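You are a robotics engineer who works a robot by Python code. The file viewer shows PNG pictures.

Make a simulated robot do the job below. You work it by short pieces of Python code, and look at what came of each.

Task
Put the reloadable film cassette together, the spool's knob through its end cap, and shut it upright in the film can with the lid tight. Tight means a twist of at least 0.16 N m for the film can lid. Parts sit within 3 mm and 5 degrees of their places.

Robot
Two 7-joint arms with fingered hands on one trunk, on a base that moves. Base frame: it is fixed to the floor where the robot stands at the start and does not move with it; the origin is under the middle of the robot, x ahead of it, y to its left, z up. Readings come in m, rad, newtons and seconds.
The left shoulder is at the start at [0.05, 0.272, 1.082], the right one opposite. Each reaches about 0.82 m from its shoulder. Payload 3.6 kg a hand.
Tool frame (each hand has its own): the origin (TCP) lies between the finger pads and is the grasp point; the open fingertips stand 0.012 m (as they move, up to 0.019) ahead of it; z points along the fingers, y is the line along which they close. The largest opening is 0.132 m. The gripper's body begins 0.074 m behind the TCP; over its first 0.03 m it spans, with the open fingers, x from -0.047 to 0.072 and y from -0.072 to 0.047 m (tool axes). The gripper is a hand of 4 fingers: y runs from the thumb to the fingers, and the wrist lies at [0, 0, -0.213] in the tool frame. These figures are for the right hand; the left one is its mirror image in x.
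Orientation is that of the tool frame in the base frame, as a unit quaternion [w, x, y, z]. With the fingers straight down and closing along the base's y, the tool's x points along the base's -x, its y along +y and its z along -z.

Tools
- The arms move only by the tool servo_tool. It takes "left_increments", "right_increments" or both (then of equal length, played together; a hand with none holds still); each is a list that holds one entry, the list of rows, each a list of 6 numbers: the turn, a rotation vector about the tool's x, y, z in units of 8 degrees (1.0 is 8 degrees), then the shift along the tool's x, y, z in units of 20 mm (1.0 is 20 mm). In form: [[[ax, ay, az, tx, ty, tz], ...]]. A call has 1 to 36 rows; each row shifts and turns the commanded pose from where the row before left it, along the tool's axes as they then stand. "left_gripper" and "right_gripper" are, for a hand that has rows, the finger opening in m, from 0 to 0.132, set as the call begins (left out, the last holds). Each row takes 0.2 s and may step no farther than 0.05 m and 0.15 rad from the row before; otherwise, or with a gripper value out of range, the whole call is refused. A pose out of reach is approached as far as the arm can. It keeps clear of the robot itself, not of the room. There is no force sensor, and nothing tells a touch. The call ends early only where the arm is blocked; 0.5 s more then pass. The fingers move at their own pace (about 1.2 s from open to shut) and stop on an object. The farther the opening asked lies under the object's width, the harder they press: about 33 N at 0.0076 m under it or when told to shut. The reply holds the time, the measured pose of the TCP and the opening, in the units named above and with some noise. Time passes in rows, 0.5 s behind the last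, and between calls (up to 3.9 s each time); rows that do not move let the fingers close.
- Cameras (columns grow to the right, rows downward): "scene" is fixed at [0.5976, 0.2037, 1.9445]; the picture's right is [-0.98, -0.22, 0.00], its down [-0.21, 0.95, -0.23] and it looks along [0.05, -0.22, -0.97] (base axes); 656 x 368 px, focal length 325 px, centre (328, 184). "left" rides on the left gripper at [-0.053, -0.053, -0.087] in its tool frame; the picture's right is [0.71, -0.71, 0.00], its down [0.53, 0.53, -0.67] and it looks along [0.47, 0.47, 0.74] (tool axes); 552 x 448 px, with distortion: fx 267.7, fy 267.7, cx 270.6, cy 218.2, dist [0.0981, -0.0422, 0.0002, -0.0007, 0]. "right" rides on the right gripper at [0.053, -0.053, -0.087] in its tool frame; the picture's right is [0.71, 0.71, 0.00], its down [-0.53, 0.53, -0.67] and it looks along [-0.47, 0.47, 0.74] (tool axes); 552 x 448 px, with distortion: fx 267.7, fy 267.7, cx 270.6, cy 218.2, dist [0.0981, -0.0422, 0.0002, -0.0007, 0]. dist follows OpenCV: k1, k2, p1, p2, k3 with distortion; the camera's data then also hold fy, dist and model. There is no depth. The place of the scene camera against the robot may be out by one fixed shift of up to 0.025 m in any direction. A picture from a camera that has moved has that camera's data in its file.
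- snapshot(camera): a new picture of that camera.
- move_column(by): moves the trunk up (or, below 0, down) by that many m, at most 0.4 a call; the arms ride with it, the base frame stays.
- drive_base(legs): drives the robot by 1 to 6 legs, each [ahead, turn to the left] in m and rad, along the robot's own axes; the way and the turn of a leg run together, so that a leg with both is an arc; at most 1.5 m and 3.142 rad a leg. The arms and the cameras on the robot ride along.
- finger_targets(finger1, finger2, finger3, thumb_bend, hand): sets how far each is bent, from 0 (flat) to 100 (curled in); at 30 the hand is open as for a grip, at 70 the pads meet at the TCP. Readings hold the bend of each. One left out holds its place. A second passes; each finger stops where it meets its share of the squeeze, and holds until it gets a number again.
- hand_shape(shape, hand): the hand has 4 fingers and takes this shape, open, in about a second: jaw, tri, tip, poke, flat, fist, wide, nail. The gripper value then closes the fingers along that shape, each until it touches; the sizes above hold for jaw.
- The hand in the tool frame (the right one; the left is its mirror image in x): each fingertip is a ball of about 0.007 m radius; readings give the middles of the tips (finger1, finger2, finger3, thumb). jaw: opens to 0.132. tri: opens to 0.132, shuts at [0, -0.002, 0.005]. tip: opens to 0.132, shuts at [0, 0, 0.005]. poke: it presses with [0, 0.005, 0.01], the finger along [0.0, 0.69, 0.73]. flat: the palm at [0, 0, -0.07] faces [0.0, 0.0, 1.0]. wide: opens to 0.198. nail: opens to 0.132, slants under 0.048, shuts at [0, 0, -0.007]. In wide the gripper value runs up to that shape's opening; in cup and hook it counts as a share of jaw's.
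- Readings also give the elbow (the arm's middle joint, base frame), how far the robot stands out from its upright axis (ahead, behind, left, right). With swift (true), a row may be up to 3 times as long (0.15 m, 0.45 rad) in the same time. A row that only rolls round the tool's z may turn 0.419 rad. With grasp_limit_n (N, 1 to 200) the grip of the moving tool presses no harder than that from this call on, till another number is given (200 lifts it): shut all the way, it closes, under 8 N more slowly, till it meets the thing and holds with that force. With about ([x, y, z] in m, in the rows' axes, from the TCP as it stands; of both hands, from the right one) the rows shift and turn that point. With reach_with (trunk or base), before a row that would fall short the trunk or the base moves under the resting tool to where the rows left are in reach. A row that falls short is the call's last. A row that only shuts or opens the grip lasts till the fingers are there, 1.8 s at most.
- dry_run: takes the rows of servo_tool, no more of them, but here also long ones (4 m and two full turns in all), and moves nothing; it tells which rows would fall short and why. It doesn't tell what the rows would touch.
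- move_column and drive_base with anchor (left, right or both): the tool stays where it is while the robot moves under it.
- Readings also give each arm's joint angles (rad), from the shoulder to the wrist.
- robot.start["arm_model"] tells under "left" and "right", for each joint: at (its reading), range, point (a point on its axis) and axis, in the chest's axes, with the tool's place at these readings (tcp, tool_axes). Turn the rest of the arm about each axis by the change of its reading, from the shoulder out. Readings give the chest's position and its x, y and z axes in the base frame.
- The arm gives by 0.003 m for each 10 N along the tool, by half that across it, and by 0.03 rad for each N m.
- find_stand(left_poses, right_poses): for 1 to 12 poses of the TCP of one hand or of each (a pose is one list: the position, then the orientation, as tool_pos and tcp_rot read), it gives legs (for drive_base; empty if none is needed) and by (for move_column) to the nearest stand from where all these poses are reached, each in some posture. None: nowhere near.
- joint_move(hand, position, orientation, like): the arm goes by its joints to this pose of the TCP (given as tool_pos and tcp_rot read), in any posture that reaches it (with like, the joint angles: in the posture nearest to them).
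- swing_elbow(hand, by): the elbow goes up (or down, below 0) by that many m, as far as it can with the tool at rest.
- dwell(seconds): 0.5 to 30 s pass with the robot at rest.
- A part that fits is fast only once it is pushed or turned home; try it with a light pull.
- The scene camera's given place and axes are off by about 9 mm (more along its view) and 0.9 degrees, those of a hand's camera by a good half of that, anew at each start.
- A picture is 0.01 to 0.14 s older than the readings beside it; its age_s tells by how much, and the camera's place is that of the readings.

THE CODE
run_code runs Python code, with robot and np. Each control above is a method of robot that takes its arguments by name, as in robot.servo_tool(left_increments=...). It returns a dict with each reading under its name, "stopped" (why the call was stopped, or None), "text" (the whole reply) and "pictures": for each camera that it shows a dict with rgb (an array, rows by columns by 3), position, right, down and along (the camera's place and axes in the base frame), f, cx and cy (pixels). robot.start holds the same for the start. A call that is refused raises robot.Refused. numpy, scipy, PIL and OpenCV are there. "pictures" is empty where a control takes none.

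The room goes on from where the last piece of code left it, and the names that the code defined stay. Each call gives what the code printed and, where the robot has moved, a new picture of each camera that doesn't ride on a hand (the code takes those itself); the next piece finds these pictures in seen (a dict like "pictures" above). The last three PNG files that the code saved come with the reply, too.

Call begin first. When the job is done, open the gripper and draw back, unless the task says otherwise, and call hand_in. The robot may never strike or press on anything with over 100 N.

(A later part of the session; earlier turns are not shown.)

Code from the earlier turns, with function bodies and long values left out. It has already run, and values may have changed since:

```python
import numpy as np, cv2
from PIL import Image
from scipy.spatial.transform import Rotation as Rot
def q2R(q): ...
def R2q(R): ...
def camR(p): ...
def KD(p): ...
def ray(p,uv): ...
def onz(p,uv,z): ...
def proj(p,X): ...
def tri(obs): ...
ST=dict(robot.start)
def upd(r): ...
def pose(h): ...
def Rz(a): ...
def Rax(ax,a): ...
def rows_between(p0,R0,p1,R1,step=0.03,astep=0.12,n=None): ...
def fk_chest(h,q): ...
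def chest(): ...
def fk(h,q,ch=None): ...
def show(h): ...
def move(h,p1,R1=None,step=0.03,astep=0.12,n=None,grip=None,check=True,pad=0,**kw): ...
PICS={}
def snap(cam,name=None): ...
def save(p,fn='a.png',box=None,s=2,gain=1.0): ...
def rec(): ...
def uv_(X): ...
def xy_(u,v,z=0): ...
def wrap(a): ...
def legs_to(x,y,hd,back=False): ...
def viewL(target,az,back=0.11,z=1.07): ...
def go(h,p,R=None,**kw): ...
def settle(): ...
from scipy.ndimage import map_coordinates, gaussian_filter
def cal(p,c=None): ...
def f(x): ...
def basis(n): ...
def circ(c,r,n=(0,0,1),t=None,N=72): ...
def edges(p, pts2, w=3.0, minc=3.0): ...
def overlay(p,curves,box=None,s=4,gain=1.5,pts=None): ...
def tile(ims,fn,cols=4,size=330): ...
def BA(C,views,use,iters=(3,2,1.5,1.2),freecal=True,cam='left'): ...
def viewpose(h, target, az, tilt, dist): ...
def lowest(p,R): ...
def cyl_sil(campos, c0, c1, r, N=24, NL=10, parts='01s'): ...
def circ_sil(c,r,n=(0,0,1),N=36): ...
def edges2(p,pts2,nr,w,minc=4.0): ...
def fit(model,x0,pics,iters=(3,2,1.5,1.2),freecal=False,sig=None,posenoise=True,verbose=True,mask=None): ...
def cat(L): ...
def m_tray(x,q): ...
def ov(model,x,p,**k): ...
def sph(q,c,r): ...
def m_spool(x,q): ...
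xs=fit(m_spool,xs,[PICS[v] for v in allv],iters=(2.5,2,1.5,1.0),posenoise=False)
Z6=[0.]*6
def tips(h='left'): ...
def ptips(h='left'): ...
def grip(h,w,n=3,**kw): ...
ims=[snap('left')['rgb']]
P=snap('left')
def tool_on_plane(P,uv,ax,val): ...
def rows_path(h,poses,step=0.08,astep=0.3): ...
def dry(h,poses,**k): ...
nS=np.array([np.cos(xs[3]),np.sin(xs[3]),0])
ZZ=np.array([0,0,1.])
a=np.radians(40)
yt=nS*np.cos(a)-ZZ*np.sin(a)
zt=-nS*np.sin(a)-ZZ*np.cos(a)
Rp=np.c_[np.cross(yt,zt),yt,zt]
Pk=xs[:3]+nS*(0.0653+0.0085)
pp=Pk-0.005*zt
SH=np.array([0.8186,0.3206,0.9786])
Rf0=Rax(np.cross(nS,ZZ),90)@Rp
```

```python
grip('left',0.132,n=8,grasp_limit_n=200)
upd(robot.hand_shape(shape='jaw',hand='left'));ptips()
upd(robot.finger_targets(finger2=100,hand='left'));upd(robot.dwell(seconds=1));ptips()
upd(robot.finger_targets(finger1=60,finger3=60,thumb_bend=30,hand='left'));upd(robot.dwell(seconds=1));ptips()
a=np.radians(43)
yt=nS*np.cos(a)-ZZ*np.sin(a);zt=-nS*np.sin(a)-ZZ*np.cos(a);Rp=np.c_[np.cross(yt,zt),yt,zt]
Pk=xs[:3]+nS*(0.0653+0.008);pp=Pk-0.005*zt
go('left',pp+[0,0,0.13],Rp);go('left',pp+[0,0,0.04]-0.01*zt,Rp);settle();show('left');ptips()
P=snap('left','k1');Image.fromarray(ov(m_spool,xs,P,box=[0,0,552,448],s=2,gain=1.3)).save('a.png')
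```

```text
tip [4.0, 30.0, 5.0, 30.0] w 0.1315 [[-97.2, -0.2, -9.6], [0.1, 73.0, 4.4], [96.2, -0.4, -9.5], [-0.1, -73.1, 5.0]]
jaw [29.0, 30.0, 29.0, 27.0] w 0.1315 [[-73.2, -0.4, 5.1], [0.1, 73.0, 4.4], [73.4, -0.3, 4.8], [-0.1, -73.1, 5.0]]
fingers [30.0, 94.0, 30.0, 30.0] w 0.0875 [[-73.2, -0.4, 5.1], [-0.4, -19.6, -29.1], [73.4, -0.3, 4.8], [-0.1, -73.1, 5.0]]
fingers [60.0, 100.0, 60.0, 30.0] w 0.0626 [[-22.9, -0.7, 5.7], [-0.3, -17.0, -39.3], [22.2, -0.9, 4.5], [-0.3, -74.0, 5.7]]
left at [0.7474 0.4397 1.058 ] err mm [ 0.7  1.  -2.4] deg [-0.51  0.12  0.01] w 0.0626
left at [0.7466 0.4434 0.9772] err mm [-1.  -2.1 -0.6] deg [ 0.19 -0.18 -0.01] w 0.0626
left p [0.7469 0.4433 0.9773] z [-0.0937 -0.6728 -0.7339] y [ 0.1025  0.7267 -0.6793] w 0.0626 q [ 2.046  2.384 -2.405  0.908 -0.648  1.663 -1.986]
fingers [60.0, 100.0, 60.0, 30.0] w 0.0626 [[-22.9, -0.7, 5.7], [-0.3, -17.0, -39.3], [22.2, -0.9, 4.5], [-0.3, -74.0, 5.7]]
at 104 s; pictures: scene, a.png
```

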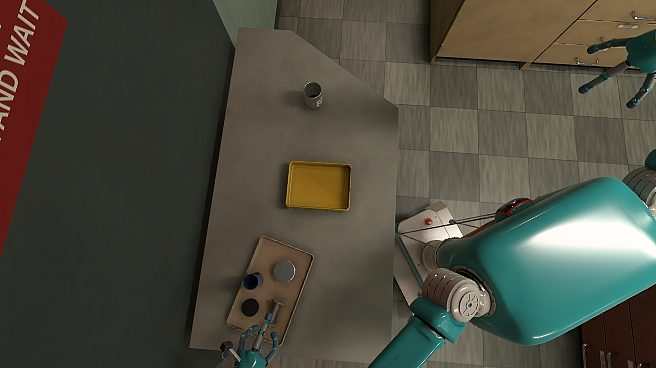

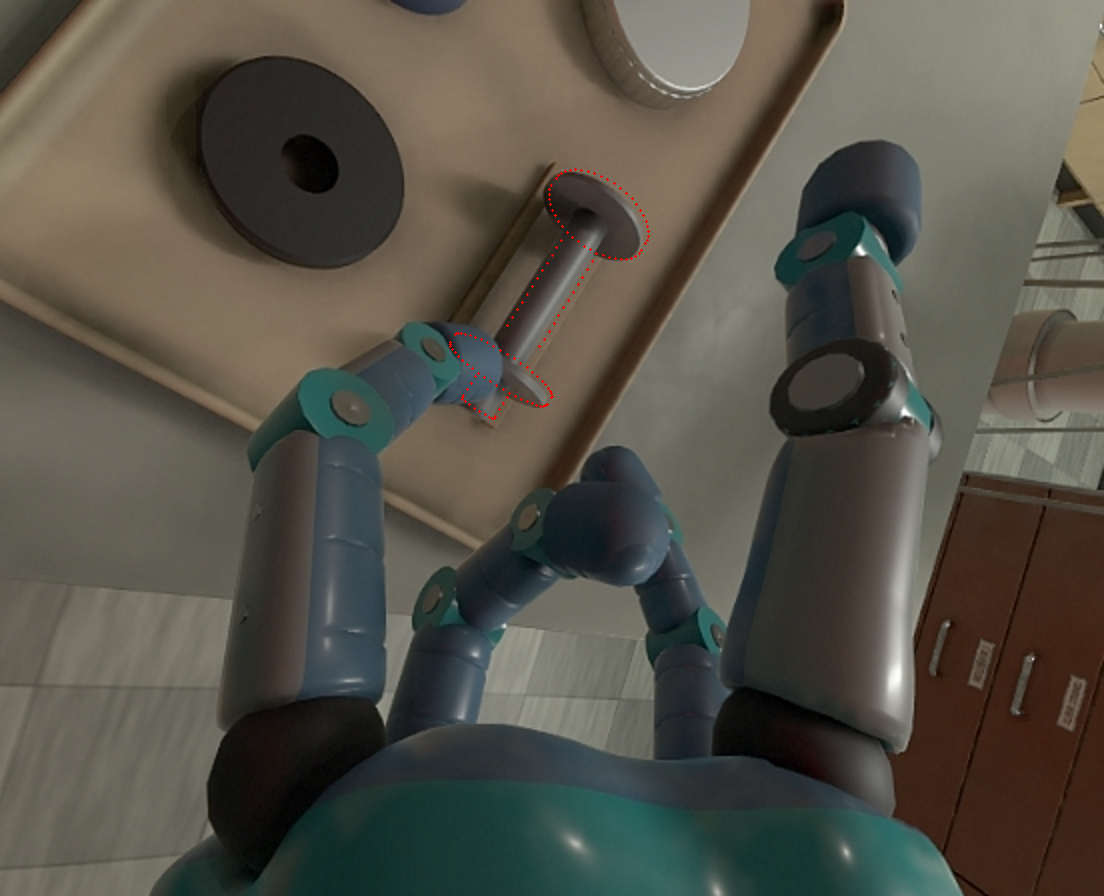

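```python
def err(h,p1,R1):
    p,R=pose(h);return p-p1,np.degrees(Rot.from_matrix(R@R1.T).as_rotvec())
def fine(h,p1,R1,tol=0.0005,atol=0.3,it=4):
    p1=np.array(p1,float)
    for i in range(it):
        e,ea=err(h,p1,R1)
        if np.linalg.norm(e)<tol and np.linalg.norm(ea)<atol: break
        p,R=pose(h)
        r=upd(robot.servo_tool(**{h+'_increments':[rows_between(p,R,p1,R1,0.008,0.05)+[Z6]*2]}))
        if r.get('stopped'): raise RuntimeError('halt')
    e,ea=err(h,p1,R1);print(h,'fine err mm',np.round(e*1000,1),'deg',np.round(ea,2),'it',i)
fine('left',pp-0.012*zt+[0,0,0.012],Rp)
P=snap('left','k2')
def m_spool_pose(x,q): return m_spool(np.r_[x[:4],0,xs[5:]],q)
fine('left',pp,Rp)
P=snap('left','k3');ptips();show('left')
Image.fromarray(ov(m_spool,xs,PICS['k2'],box=[130,60,430,300],s=3.5,gain=1.3)).save('a.png')
Image.fromarray(ov(m_spool,xs,P,box=[130,60,430,300],s=3.5,gain=1.3)).save('b.png')
T_=P['tp']+tips()@P['tR'].T;print((T_-Pk)@np.c_[nS,np.cross(nS,ZZ),ZZ]*1000)
```

```text
left fine err mm [0.5 0.7 1.1] deg [ 0.31 -0.04  0.05] it 3
left fine err mm [ 1.9 -0.6  0.1] deg [-0.17 -0.16 -0.01] it 3
fingers [60.0, 100.0, 60.0, 30.0] w 0.0626 [[-22.9, -0.7, 5.7], [-0.3, -17.0, -39.3], [22.2, -0.9, 4.5], [-0.3, -74.0, 5.7]]
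left p [0.7486 0.4381 0.9305] z [-0.0922 -0.6776 -0.7297] y [ 0.103   0.7224 -0.6838] w 0.0626 q [ 2.26   2.431 -2.566  0.859 -0.737  1.63  -2.018]
[[ -1.3521  24.9147   0.1064]
 [ 17.5305   2.1793  44.0154]
 [ -0.6688 -20.1882   0.9761]
 [-54.8315   2.1459  50.1583]]
at 111 s; pictures: scene, a.png, b.png
```

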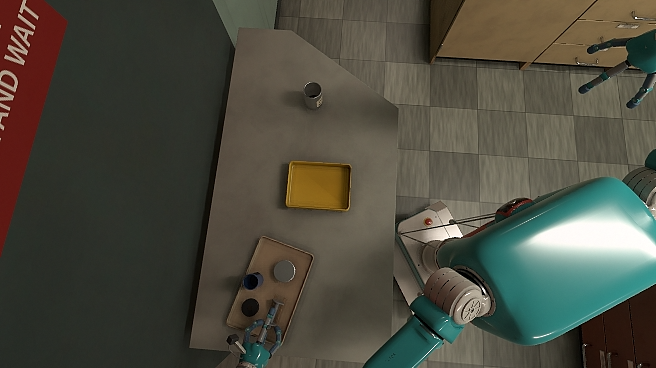

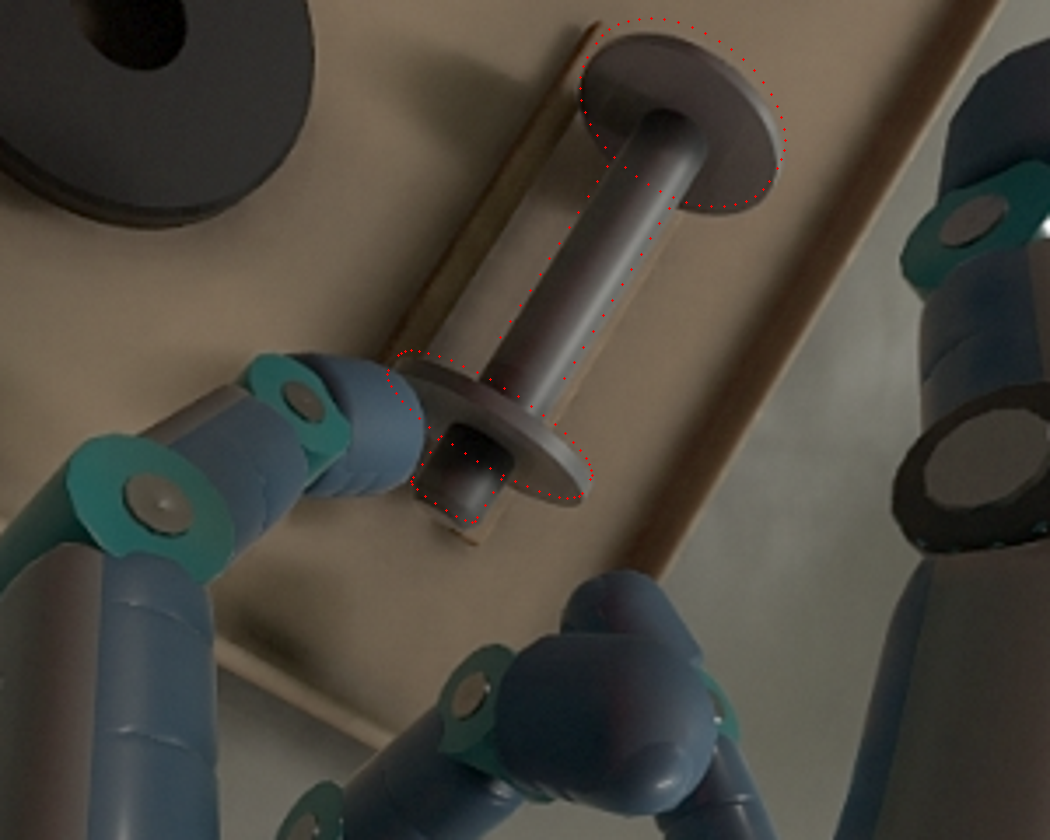

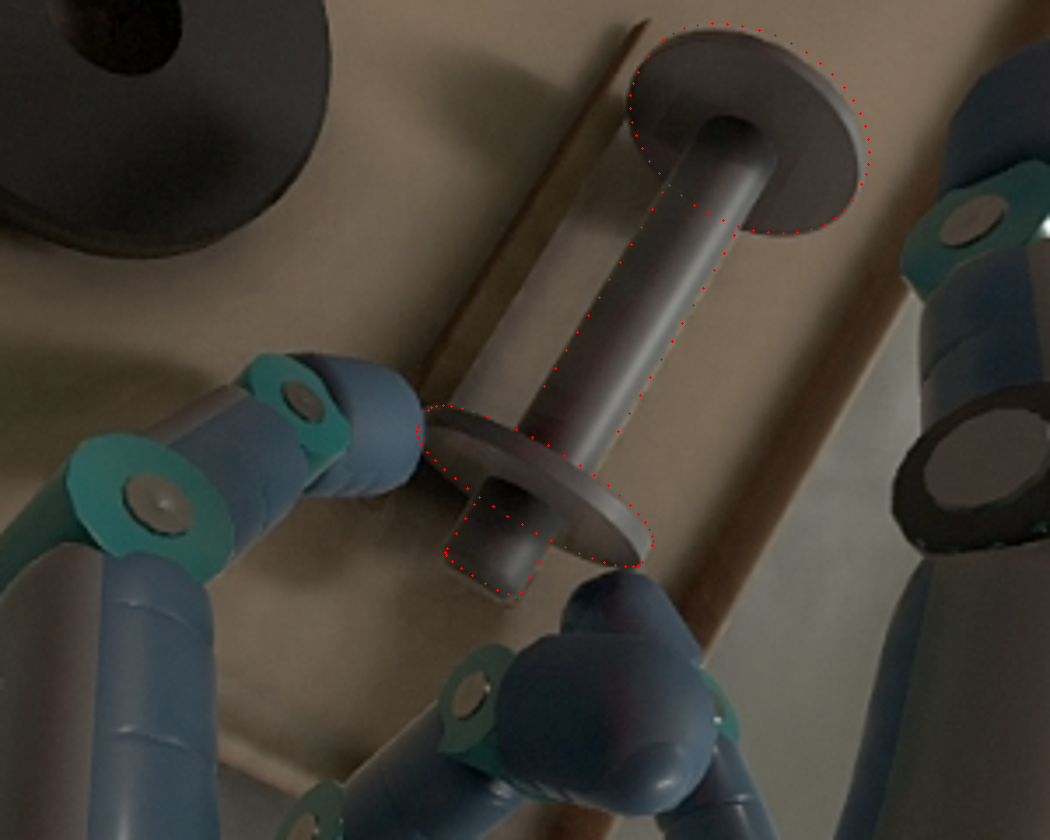

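```python
def shift(h,d,n=1,pad=2,rv=(0,0,0),**kw):
    p,R=pose(h)
    row=[float(x) for x in np.r_[R.T@np.array(rv,float)/8/n,R.T@np.array(d,float)/0.02/n]]
    r=upd(robot.servo_tool(**{h+'_increments':[[row]*n+[Z6]*pad]},**kw))
    p2,R2=pose(h);print('shift',np.round(np.array(d)*1000,1),'moved',np.round((p2-p)*1000,1),'rot',np.round(np.degrees(Rot.from_matrix(R2@R.T).as_rotvec()),2),'at',p2)
    return r
def rel():
    p,R=pose('left');T_=p+tips()@R.T;print(np.round((T_[[0,2]]-Pk)@np.c_[nS,np.cross(nS,ZZ),ZZ]*1000,1).tolist(),np.array(ST['left_joint angles']),ST['chest position'])
for i in range(2): shift('left',[0,0,0]);rel()
shift('left',nS*0.002);rel()
shift('left',[0,0,0]);rel()
```

```text
shift [0 0 0] moved [ 0.1 -0.1  0. ] rot [ 0.01  0.11 -0.04] at [0.7487 0.438  0.9305]
[[-1.5, 25.0, 0.1], [-0.7, -20.1, 1.0]] [ 2.258  2.429 -2.566  0.859 -0.737  1.63  -2.018] [0.0937, 0.0907, 1.1497]
shift [0 0 0] moved [0.  0.1 0. ] rot [0. 0. 0.] at [0.7487 0.4381 0.9305]
[[-1.4, 25.0, 0.1], [-0.6, -20.1, 1.0]] [ 2.258  2.431 -2.566  0.859 -0.737  1.63  -2.018] [0.0937, 0.0907, 1.1497]
shift [0.3 2.  0. ] moved [-1.2  1.2 -1.1] rot [-0.01 -0.11  0.04] at [0.7475 0.4393 0.9294]
[[-0.3, 23.7, -1.0], [0.4, -21.4, -0.1]] [ 2.265  2.429 -2.571  0.848 -0.737  1.634 -2.023] [0.0937, 0.0907, 1.1497]
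shift [0 0 0] moved [0. 0. 0.] rot [ 0.01  0.11 -0.04] at [0.7475 0.4393 0.9294]
[[-0.3, 23.6, -1.0], [0.4, -21.5, -0.1]] [ 2.265  2.429 -2.571  0.848 -0.737  1.634 -2.023] [0.0937, 0.0907, 1.1497]
at 114 s; pictures: scene
```

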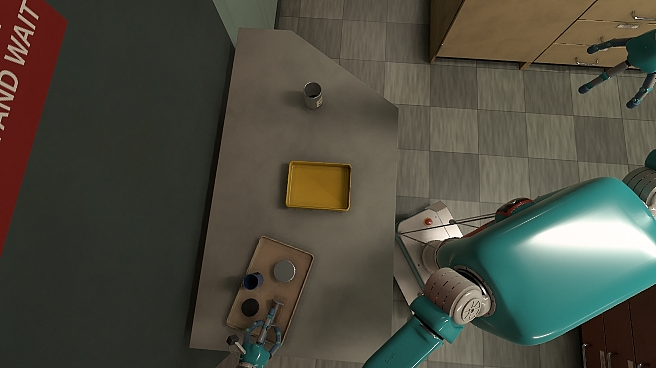

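```python
shift('left',nS*0.0012+ZZ*0.0006,grasp_limit_n=15);rel()
P=snap('left','k4')
x4=fit(m_spool_pose,xs[:4],[P],iters=(2.5,1.5,1),posenoise=False,sig=[.002,.002,.001,.01]);print((x4[:3]-xs[:3])@np.c_[nS,np.cross(nS,ZZ),ZZ]*1000)
upd(robot.finger_targets(finger1=64,finger3=64,hand='left'));settle();ptips();rel()
Image.fromarray(ov(m_spool_pose,x4,snap('left'),box=[130,60,430,300],s=3.5,gain=1.3)).save('a.png')
```

```text
shift [0.2 1.2 0.6] moved [-1.   1.2  1.8] rot [0. 0. 0.] at [0.7465 0.4405 0.9312]
[[0.7, 22.5, 0.8], [1.4, -22.6, 1.7]] [ 2.265  2.429 -2.573  0.845 -0.737  1.637 -2.025] [0.0938, 0.0907, 1.1497]
x [0.7359 0.364  0.9264 1.4355] cal [] rms 0.303 n 47
[ 1.2114 -0.3509 -0.3966]
fingers [64.0, 100.0, 64.0, 30.0] w 0.0629 [[-17.5, 0.3, 6.1], [-0.3, -17.0, -39.3], [17.5, -0.1, 5.3], [0.4, -75.6, 5.0]]
[[1.2, 17.1, -0.1], [1.5, -17.9, 0.7]] [ 2.265  2.429 -2.573  0.845 -0.737  1.637 -2.025] [0.0937, 0.0907, 1.1497]
at 116 s; pictures: scene, a.png
```

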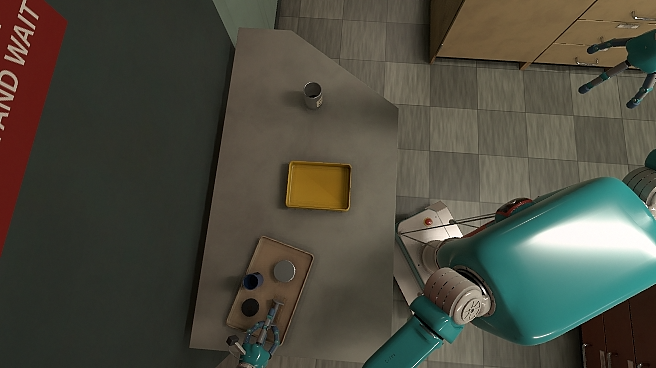

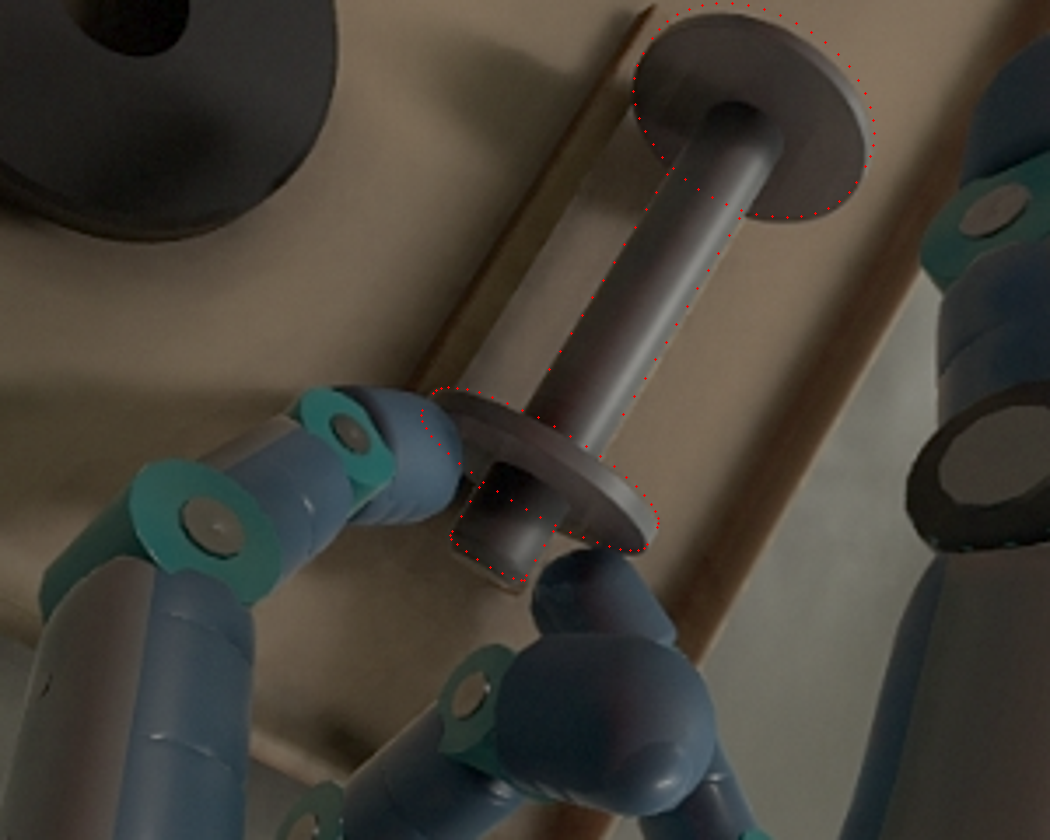

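```python
Bs=np.c_[nS,np.cross(nS,ZZ),ZZ]
for i in range(3):
    settle();P=snap('left')
    x4=fit(m_spool_pose,xs[:4]+np.r_[nS*0.0018,0],[P],iters=(3,2.5,1.5,1),posenoise=False,sig=[.002,.002,.001,.01]);print((x4[:3]-xs[:3])@Bs*1000,P['position'],P['along'],P['tp'])
Image.fromarray(ov(m_spool_pose,x4,P,box=[130,60,430,300],s=3.5,gain=1.3)).save('a.png')
rel()
```

```text
x [0.7353 0.3645 0.9256 1.4305] cal [] rms 0.327 n 97
[ 1.6682 -1.0566 -1.1425] [0.8014 0.4546 1.0291] [-0.4889 -0.098  -0.8668] [0.7465 0.4405 0.9312]
x [0.7353 0.3646 0.9257 1.4305] cal [] rms 0.314 n 99
[ 1.7433 -1.0347 -1.0665] [0.8014 0.4546 1.0291] [-0.4889 -0.0981 -0.8668] [0.7465 0.4405 0.9312]
x [0.7353 0.3646 0.9257 1.4304] cal [] rms 0.323 n 100
[ 1.7496 -1.0374 -1.0462] [0.8014 0.4546 1.0291] [-0.4889 -0.098  -0.8668] [0.7465 0.4405 0.9312]
[[1.2, 17.1, -0.2], [1.5, -17.9, 0.6]] [ 2.265  2.429 -2.573  0.845 -0.737  1.637 -2.025] [0.0937, 0.0907, 1.1497]
at 117 s; pictures: scene, a.png
```

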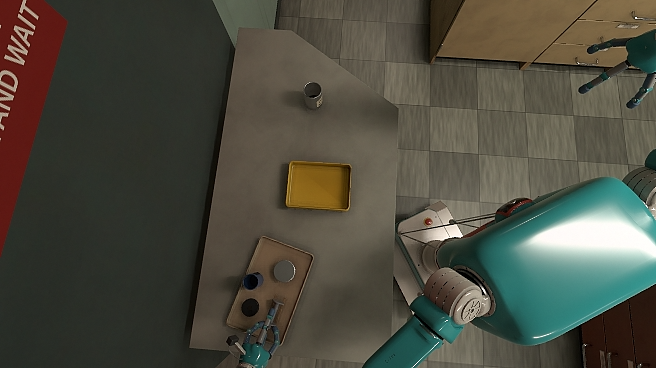

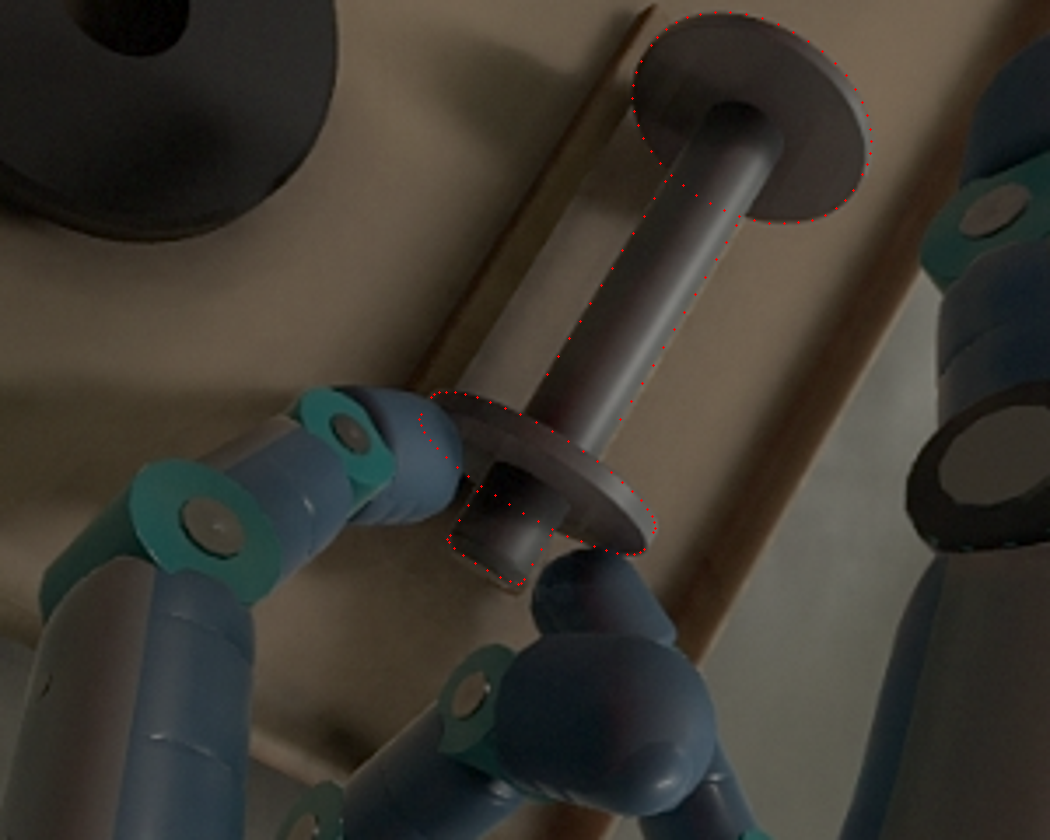

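```python
upd(robot.finger_targets(finger1=74,finger3=74,hand='left'));ptips();settle();ptips();rel()
P=snap('left');Image.fromarray(ov(m_spool_pose,x4,P,box=[130,60,430,300],s=3.5,gain=1.3)).save('a.png')
shift('left',ZZ*0.012,n=3);ptips()
P=snap('left');save(P,'b.png',box=[130,30,430,300],s=3.5,gain=1.3)
```

```text
fingers [67.0, 100.0, 67.0, 30.0] w 0.0621 [[-10.5, -0.5, 5.1], [-0.3, -17.0, -39.3], [10.8, 0.4, 6.0], [0.4, -75.6, 5.0]]
fingers [67.0, 100.0, 67.0, 30.0] w 0.0621 [[-10.5, -0.5, 5.1], [-0.3, -17.0, -39.3], [10.8, 0.4, 6.0], [0.4, -75.6, 5.0]]
[[1.4, 10.1, 1.2], [1.4, -11.2, -0.1]] [ 2.265  2.428 -2.571  0.843 -0.737  1.637 -2.025] [0.0937, 0.0907, 1.1497]
shift [ 0.  0. 12.] moved [ 0.4  2.9 10.1] rot [0. 0. 0.] at [0.7469 0.4435 0.9415]
fingers [67.0, 100.0, 67.0, 30.0] w 0.0621 [[-10.5, -0.5, 5.1], [-0.3, -17.0, -39.3], [10.8, 0.4, 6.0], [0.4, -75.6, 5.0]]
at 120 s; pictures: scene, a.png, b.png
```

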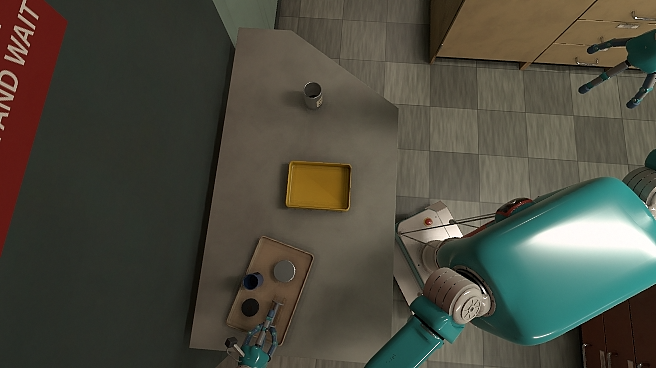

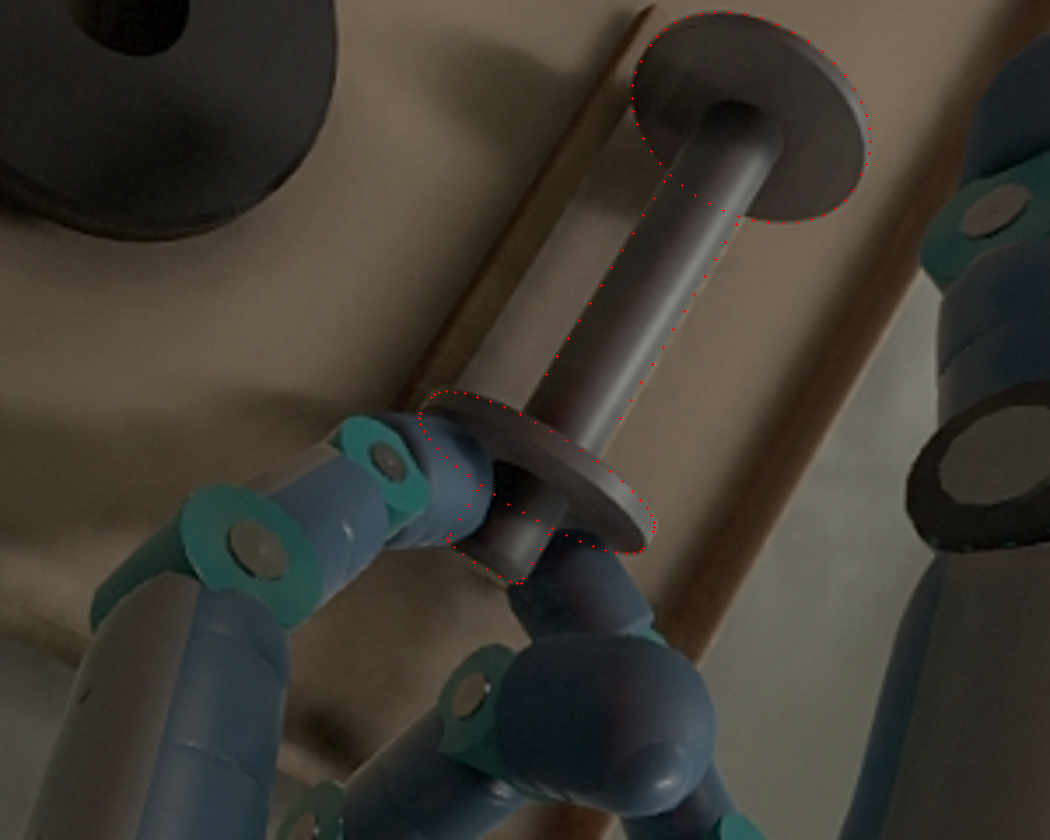

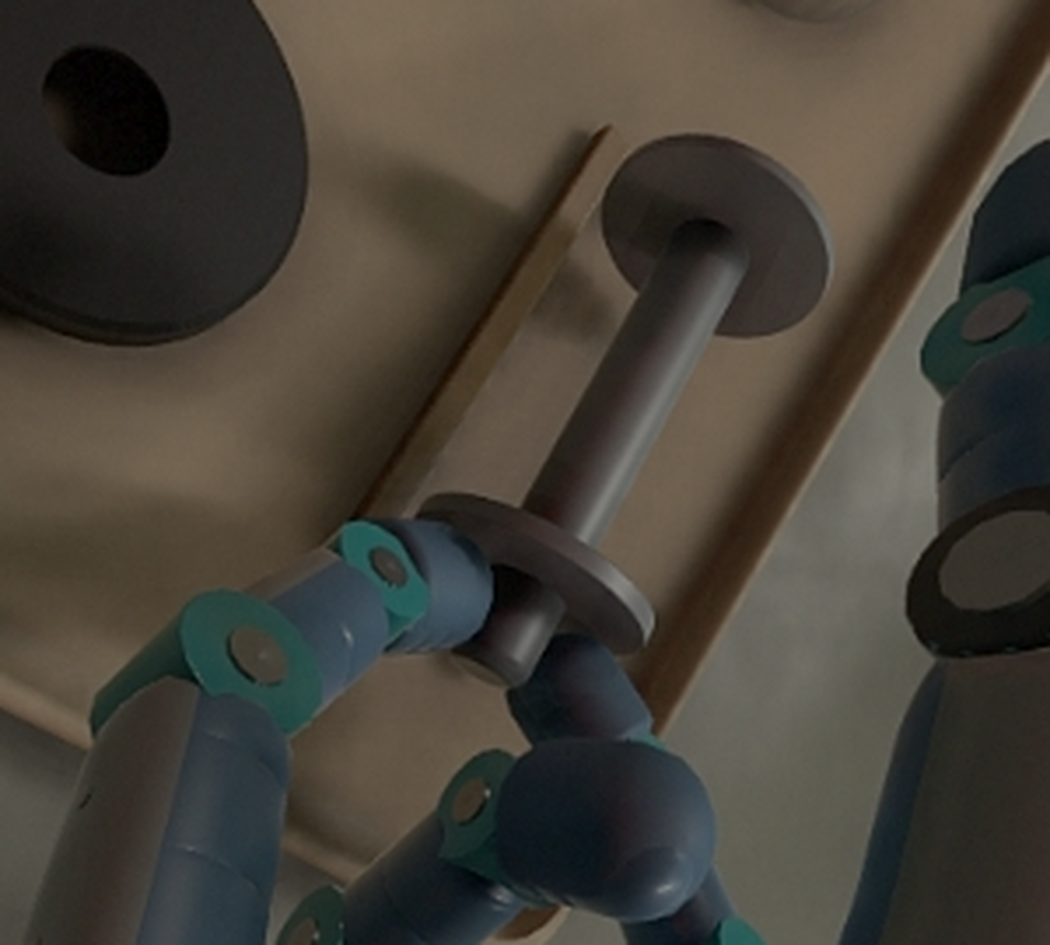

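```python
def spool_from(Pk_,n):  # pinch point & axis -> parameter vector
    return np.r_[Pk_-n*0.073,np.arctan2(n[1],n[0]),np.arcsin(n[2])]
def m_sp6(x,q):
    # x: knob-flange top centre (3), axis as 2 offsets in basis about global NREF
    a,b=basis(NREF);n=NREF+x[3]*a+x[4]*b;n/=np.linalg.norm(n)
    c=q['position'];L,th,rf,rc,lk,rk=SPD;A=x[:3]-n*L
    return cat([cyl_sil(c,A,A+n*th,rf,parts='01'),cyl_sil(c,A+n*(L-th),A+n*L,rf,parts='01'),cyl_sil(c,A+n*0.012,A+n*(L-0.012),rc,parts='s',NL=12),cyl_sil(c,A+n*(L+0.004),A+n*(L+lk),rk,parts='1s',NL=4,N=10)])
SPD=xs[5:].copy();SPD[3]=0.0057;SPD[5]=0.0057;SPD[4]=0.0132
def score(model,x,P):
    q=cal(P);X,Tn=model(x,q);pp=proj(q,X);t2=proj(q,X+1e-4*Tn)-pp;t2/=np.linalg.norm(t2,axis=1)[:,None]+1e-12
    nr=np.c_[t2[:,1],-t2[:,0]]
    im=P.setdefault('_sm2',gaussian_filter((255*(P['rgb']/255.)**0.7),(1.0,1.0,0)))
    v=lambda Q:np.stack([map_coordinates(im[...,k],[Q[:,1],Q[:,0]],order=1,mode='nearest') for k in range(3)],-1)
    return np.minimum(np.linalg.norm(v(pp+1.5*nr)-v(pp-1.5*nr),axis=1),25).mean()
def inhand_spool(P,angs=np.arange(-50,60,1.0),lat=(-2,0,2)):
    global NREF
    p,R=P['tp'],P['tR'];pin=p+R@((P['tips'][0]+P['tips'][2])/2);best=None
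    for g in angs:
      for l_ in lat:
        NREF=R@Rax([0,1,0],l_)@np.array([0,np.sin(np.radians(g)),-np.cos(np.radians(g))])
        x=np.r_[pin-NREF*0.0077,0,0];s=score(m_sp6,x,P)
        if best is None or s>best[0]: best=(s,g,x,NREF.copy())
    NREF=best[3];x=fit(m_sp6,best[2],[P],iters=(3,2.5,1.5,1),posenoise=False,sig=[.002]*3+[.05]*2,verbose=False)
    a,b=basis(NREF);n=NREF+x[3]*a+x[4]*b;n/=np.linalg.norm(n)
    nt=R.T@n;ft=R.T@(x[:3]-p)
    print('score',round(best[0],1),'angle in hand',round(np.degrees(np.arctan2(nt[1],-nt[2])),1),'side',round(np.degrees(np.arcsin(nt[0])),1),'flange(tool)',ft*1000,'n',n,'top',x[:3],'bottom',x[:3]-n*SPD[0])
    return x,n,ft,nt
x6,n6,ft,nt=inhand_spool(P,np.arange(20,55,1.0))
Image.fromarray(ov(m_sp6,x6,P,box=[130,30,430,300],s=3.5,gain=1.3)).save('a.png')
```

```text
score 18.9 angle in hand 43.5 side 0.4 flange(tool) [-0.4966 -5.2162 11.9241] n [0.1316 0.9896 0.0582] top [0.7457 0.4316 0.9364] bottom [0.7371 0.3669 0.9326]
at 120 s; pictures: a.png
```

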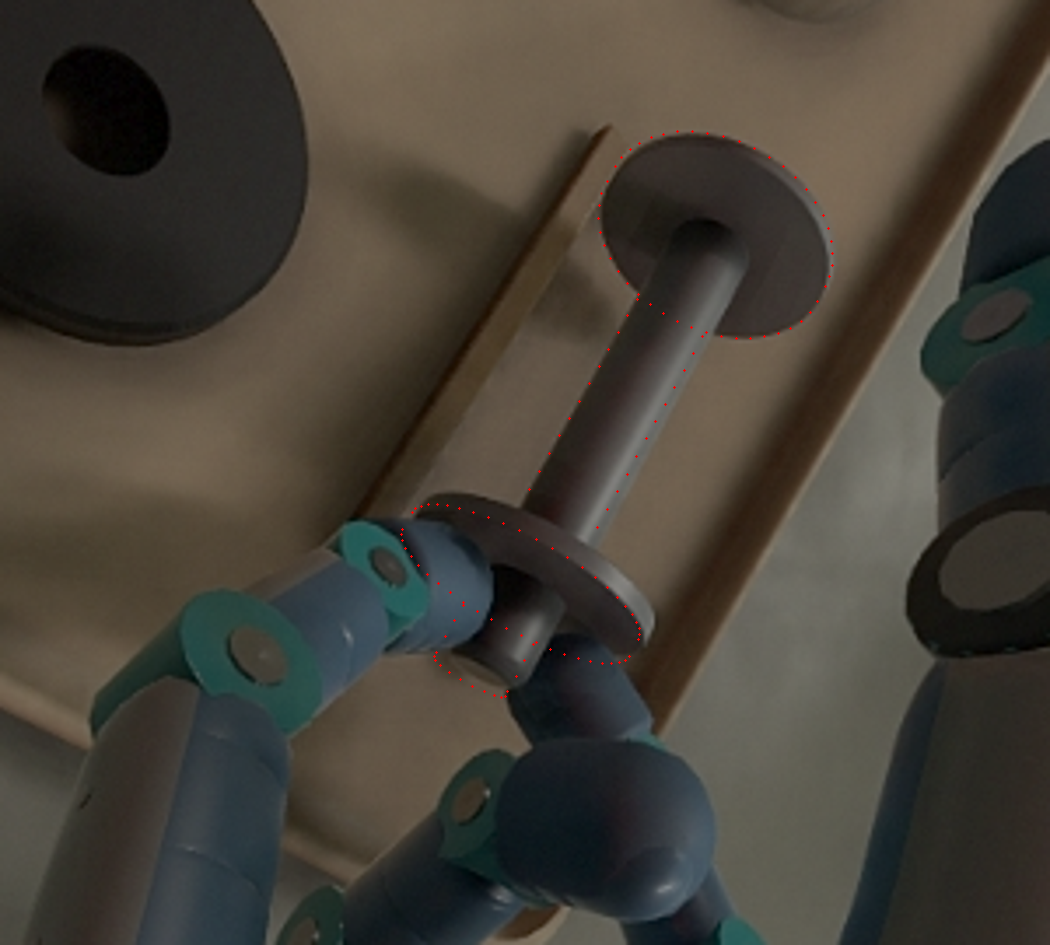

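```python
from scipy.optimize import minimize
def gsearch(model,x0,sd,P,n=600,seed=0,rounds=4):
    rng=np.random.default_rng(seed);x0=np.array(x0,float);sd=np.array(sd,float)
    Ps=P if isinstance(P,list) else [P]
    m=x0.copy();C=np.diag(sd**2)
    for k in range(rounds):
        X=rng.multivariate_normal(m,C,n);S=np.array([np.mean([score(model,x,p) for p in Ps]) for x in X])
        i=np.argsort(-S)[:max(10,n//25)];m=X[i].mean(0);C=np.cov(X[i].T)+np.diag((sd*0.08)**2)
    return X[i[0]],S[i[0]]
def inhand_spool(P,g,sg=0.06):
    global NREF
    p,R=P['tp'],P['tR'];pin=p+R@((P['tips'][0]+P['tips'][2])/2)
    NREF=R@np.array([0,np.sin(np.radians(g)),-np.cos(np.radians(g))])
    x,s=gsearch(m_sp6,np.r_[pin-NREF*0.008,0,0],[.0015]*3+[sg]*2,P)
    x=fit(m_sp6,x,[P],iters=(1.5,1),posenoise=False,sig=[.002]*3+[.05]*2,verbose=False)
    a,b=basis(NREF);n=NREF+x[3]*a+x[4]*b;n/=np.linalg.norm(n)
    nt=R.T@n;ft=R.T@(x[:3]-p)
    print('score',round(s,1),'angle in hand',round(np.degrees(np.arctan2(nt[1],-nt[2])),1),'side',round(np.degrees(np.arcsin(nt[0])),1),'flange(tool)',ft*1000,'n',n,'top',x[:3],'bottom',x[:3]-n*SPD[0])
    return x,n,ft,nt
x6,n6,ft,nt=inhand_spool(P,40)
Image.fromarray(ov(m_sp6,x6,P,box=[130,30,430,300],s=3.5,gain=1.3)).save('a.png')
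```

```text
score 21.5 angle in hand 41.4 side 0.3 flange(tool) [ 1.1023 -6.6986 13.9736] n [0.1327 0.9866 0.0946] top [0.7438 0.4293 0.9359] bottom [0.7351 0.3649 0.9297]
at 120 s; pictures: a.png
```

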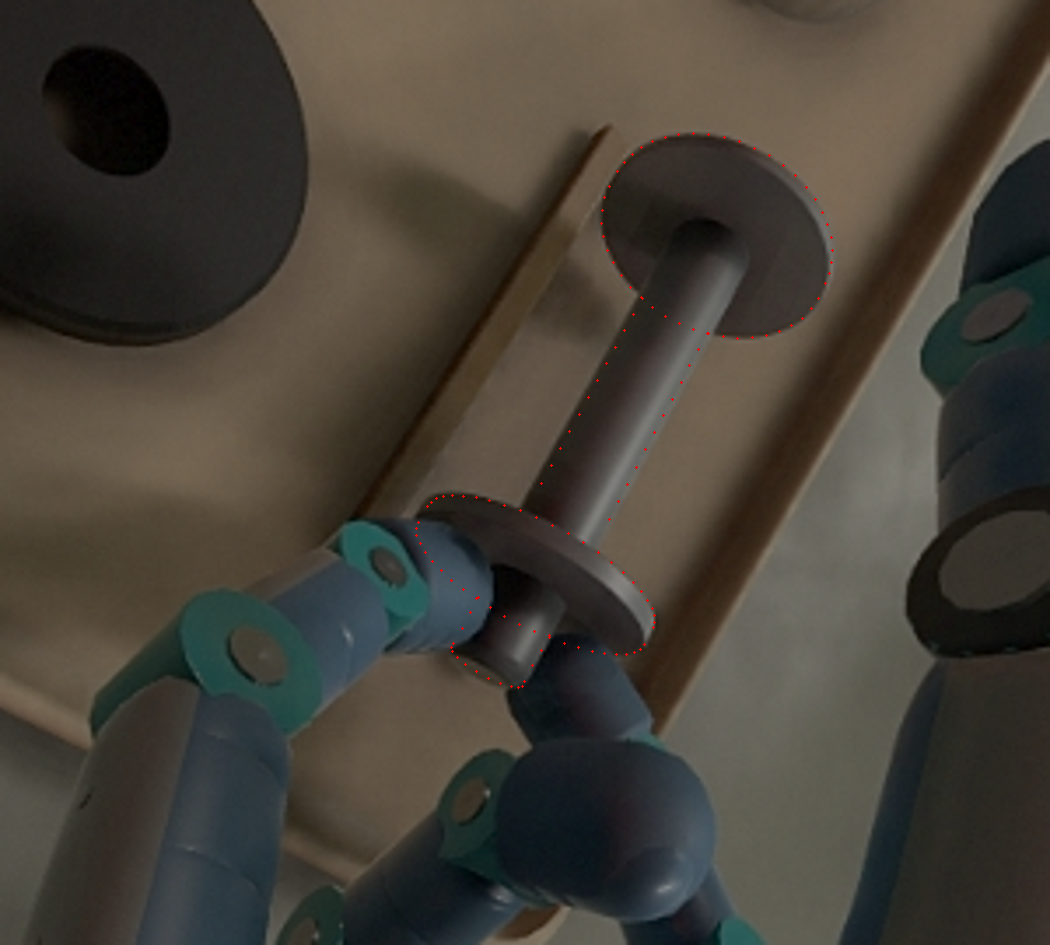

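```python
shift('left',ZZ*0.025-nS*0.005,n=4);ptips()
P=snap('left');save(P,'a.png',gain=1.3)
upd(robot.dwell(seconds=2));P2=snap('left');save(P2,'b.png',gain=1.3)
```

```text
shift [-0.7 -5.  25. ] moved [-0.8 -8.  25.3] rot [-0.04 -0.04 -0.11] at [0.7461 0.4355 0.9668]
fingers [67.0, 100.0, 67.0, 30.0] w 0.0621 [[-10.5, -0.5, 5.1], [-0.3, -17.0, -39.3], [10.8, 0.4, 6.0], [0.4, -75.6, 5.0]]
at 123 s; pictures: scene, a.png, b.png
```

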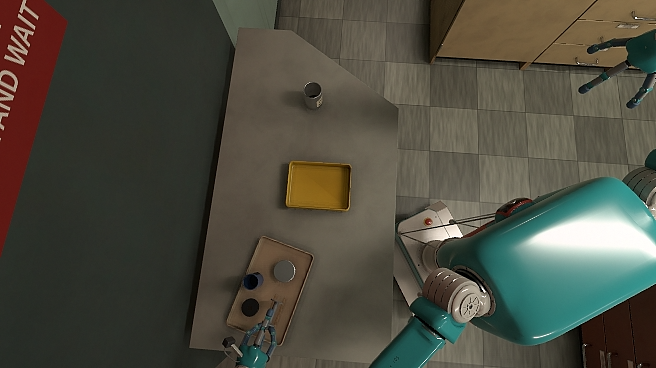

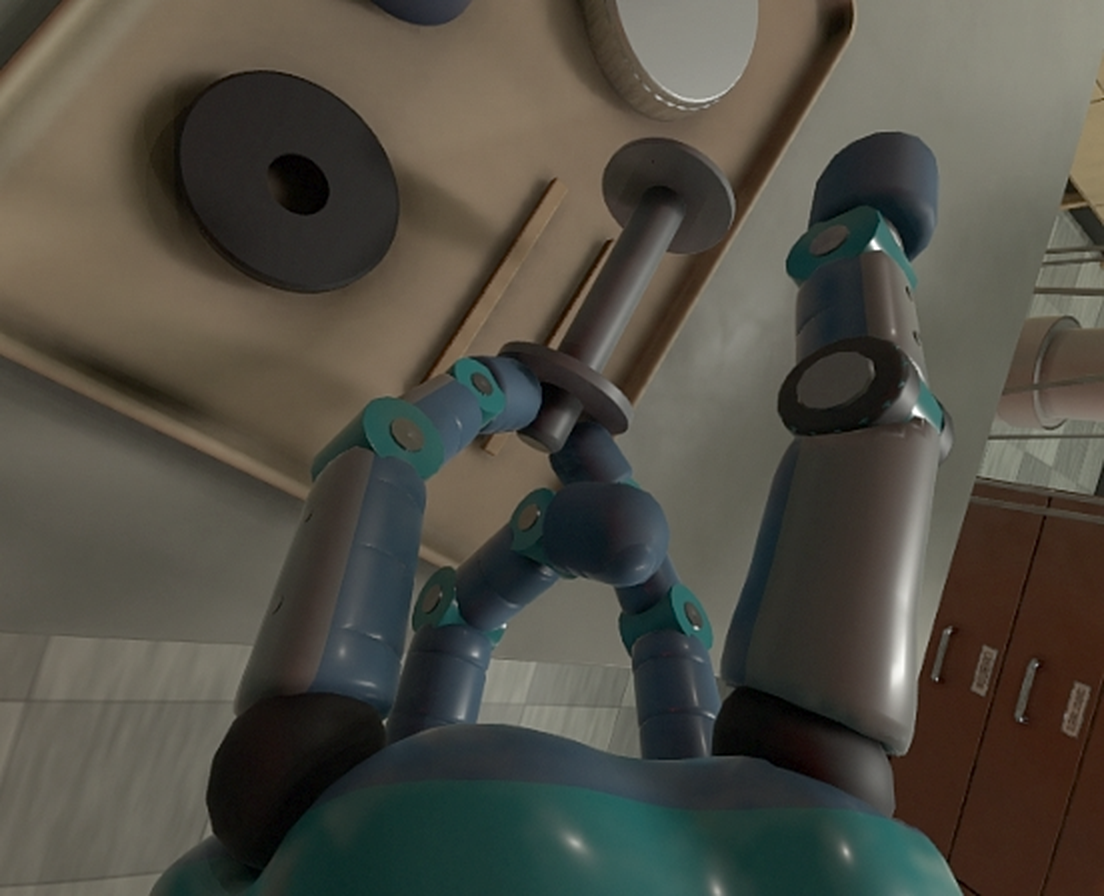

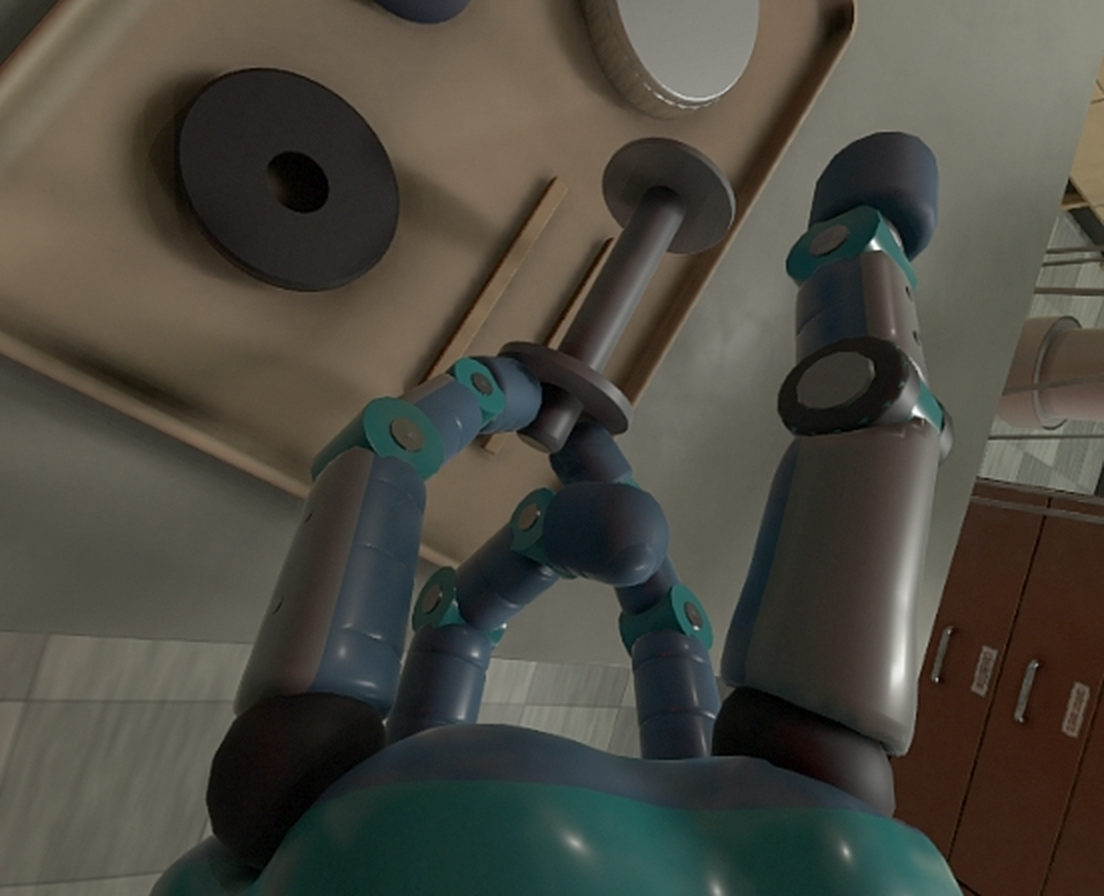

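```python
def settle(t=1.0): upd(robot.dwell(seconds=t))
x6,n6,ft,nt=inhand_spool(P2,40,0.03)
go('left',[0.746,0.41,1.08],step=0.02)
def R_for_axis(nt,az):
    # tool rotation with nt -> world up, and tool z heading to azimuth az
    R=Rot.align_vectors([ZZ],[nt])[0].as_matrix()
    z=R[:,2];return Rz(az-np.degrees(np.arctan2(z[1],z[0])))@R
Rf=R_for_axis(nt,-5)
dry('left',[([0.79,0.33,1.09],Rf),(SH+[0,0,0.09],Rf),(SH+[0,0,0.005],Rf)])
go('left',[0.79,0.33,1.09],Rf,astep=0.07);settle();show('left');ptips()
P=snap('left','s1');x6,n6,ft,nt=inhand_spool(P,41,0.04)
Image.fromarray(ov(m_sp6,x6,P,box=[0,0,552,448],s=2,gain=1.3)).save('a.png')
```

```text
score 21.2 angle in hand 40.9 side -0.3 flange(tool) [ 0.725  -4.5101 12.3638] n [0.1432 0.9842 0.104 ] top [0.7436 0.4243 0.9607] bottom [0.7342 0.36   0.9539]
left at [0.7446 0.4117 1.0804] err mm [-1.4  1.7  0.4] deg [-0.01 -0.11  0.04] w 0.0621
[7, 8, 10] left hand would fall short: row 7 (row 7: joint 2 at its end (1 is at the shoulder); short by 0.003 m and 0.07 rad; another posture of the arm reaches the last pose; with reach_with the robot looks for a place from which the rows are in reach)
left fingertips at the last pose, as now bent (base frame): [[0.823, 0.309, 0.979], [0.782, 0.323, 1.002], [0.825, 0.33, 0.979], [0.766, 0.324, 0.93]]
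NOT MOVED: left hand would fall short: row 29 (row 29: joint 2 at its end (1 is at the shoulder); short by 0.002 m and 0.07 rad; another posture of the arm reaches the last pose; with reach_with the robot looks for a place from which the rows are in reach)
left fingertips at the last pose, as now bent (base frame): [[0.795, 0.318, 1.086], [0.754, 0.333, 1.109], [0.797, 0.34, 1.085], [0.738, 0.334, 1.037]]
Traceback (most recent call last):
  File "code32", line 11, in <module>
    go('left',[0.79,0.33,1.09],Rf,astep=0.07);settle();show('left');ptips()
    ~~^^^^^^^^^^^^^^^^^^^^^^^^^^^^^^^^^^^^^^^
  File "code12", line 4, in go
    if r is None or r.get('stopped'): raise RuntimeError('halt')
                                      ^^^^^^^^^^^^^^^^^^^^^^^^^^
RuntimeError: halt
at 125 s; pictures: scene
```

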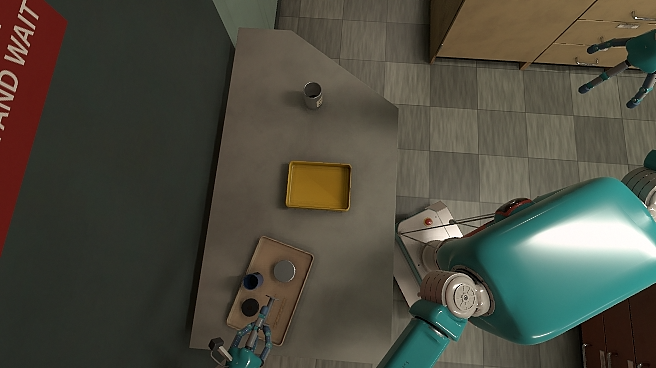

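```python
for az in (30,50,65,80):
    Rf=R_for_axis(nt,az);print(az)
    dry('left',[([0.80,0.32,1.09],Rf),(SH+[0,0,0.09],Rf),(SH+[0,0,0.005],Rf)],astep=0.12,step=0.03)
```

```text
30
[14, 15, 18] every row is in reach
left fingertips at the last pose, as now bent (base frame): [[0.829, 0.312, 0.979], [0.787, 0.3, 1.002], [0.818, 0.331, 0.979], [0.773, 0.292, 0.93]]
50
[13, 14, 17] every row is in reach
left fingertips at the last pose, as now bent (base frame): [[0.831, 0.315, 0.979], [0.795, 0.29, 1.002], [0.814, 0.33, 0.979], [0.785, 0.278, 0.93]]
65
[13, 14, 17] every row is in reach
left fingertips at the last pose, as now bent (base frame): [[0.831, 0.319, 0.979], [0.803, 0.285, 1.002], [0.811, 0.328, 0.979], [0.797, 0.271, 0.93]]
80
[13, 14, 17] every row is in reach
left fingertips at the last pose, as now bent (base frame): [[0.831, 0.322, 0.979], [0.813, 0.282, 1.002], [0.81, 0.325, 0.979], [0.811, 0.266, 0.93]]
at 125 s; pictures: scene
```

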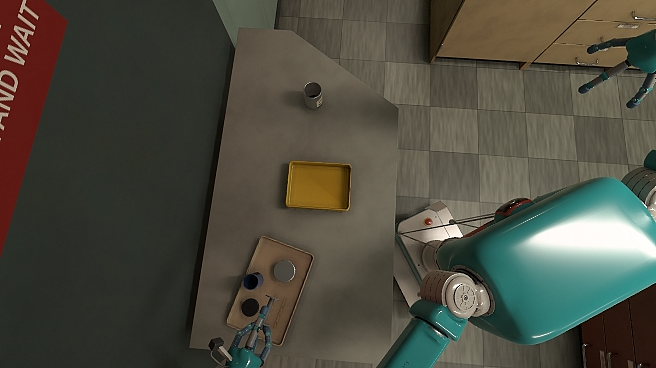

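```python
Rf=R_for_axis(nt,55)
go('left',[0.80,0.32,1.09],Rf,astep=0.07);settle();show('left');ptips()
P=snap('left','s1');x6,n6,ft,nt=inhand_spool(P,41,0.04)
Image.fromarray(ov(m_sp6,x6,P,box=[0,0,552,448],s=2,gain=1.3)).save('a.png')
```

```text
left at [0.8023 0.3176 1.0891] err mm [ 2.3 -2.4 -0.9] deg [-0.19 -0.12 -0.43] w 0.0621
left p [0.8017 0.3197 1.0907] z [ 0.3807  0.5293 -0.7582] y [0.4309 0.6239 0.652 ] w 0.0621 q [ 1.326  2.1   -1.351  1.913 -1.887  1.747 -1.192]
fingers [67.0, 100.0, 67.0, 30.0] w 0.0621 [[-10.5, -0.5, 5.1], [-0.3, -17.0, -39.3], [10.8, 0.4, 6.0], [0.4, -75.6, 5.0]]
score 19.1 angle in hand 41.7 side -0.3 flange(tool) [-0.5852 -6.9262 12.4226] n [0.0065 0.0175 0.9998] top [0.8039 0.3216 1.0768] bottom [0.8035 0.3205 1.0114]
at 131 s; pictures: scene, a.png
```

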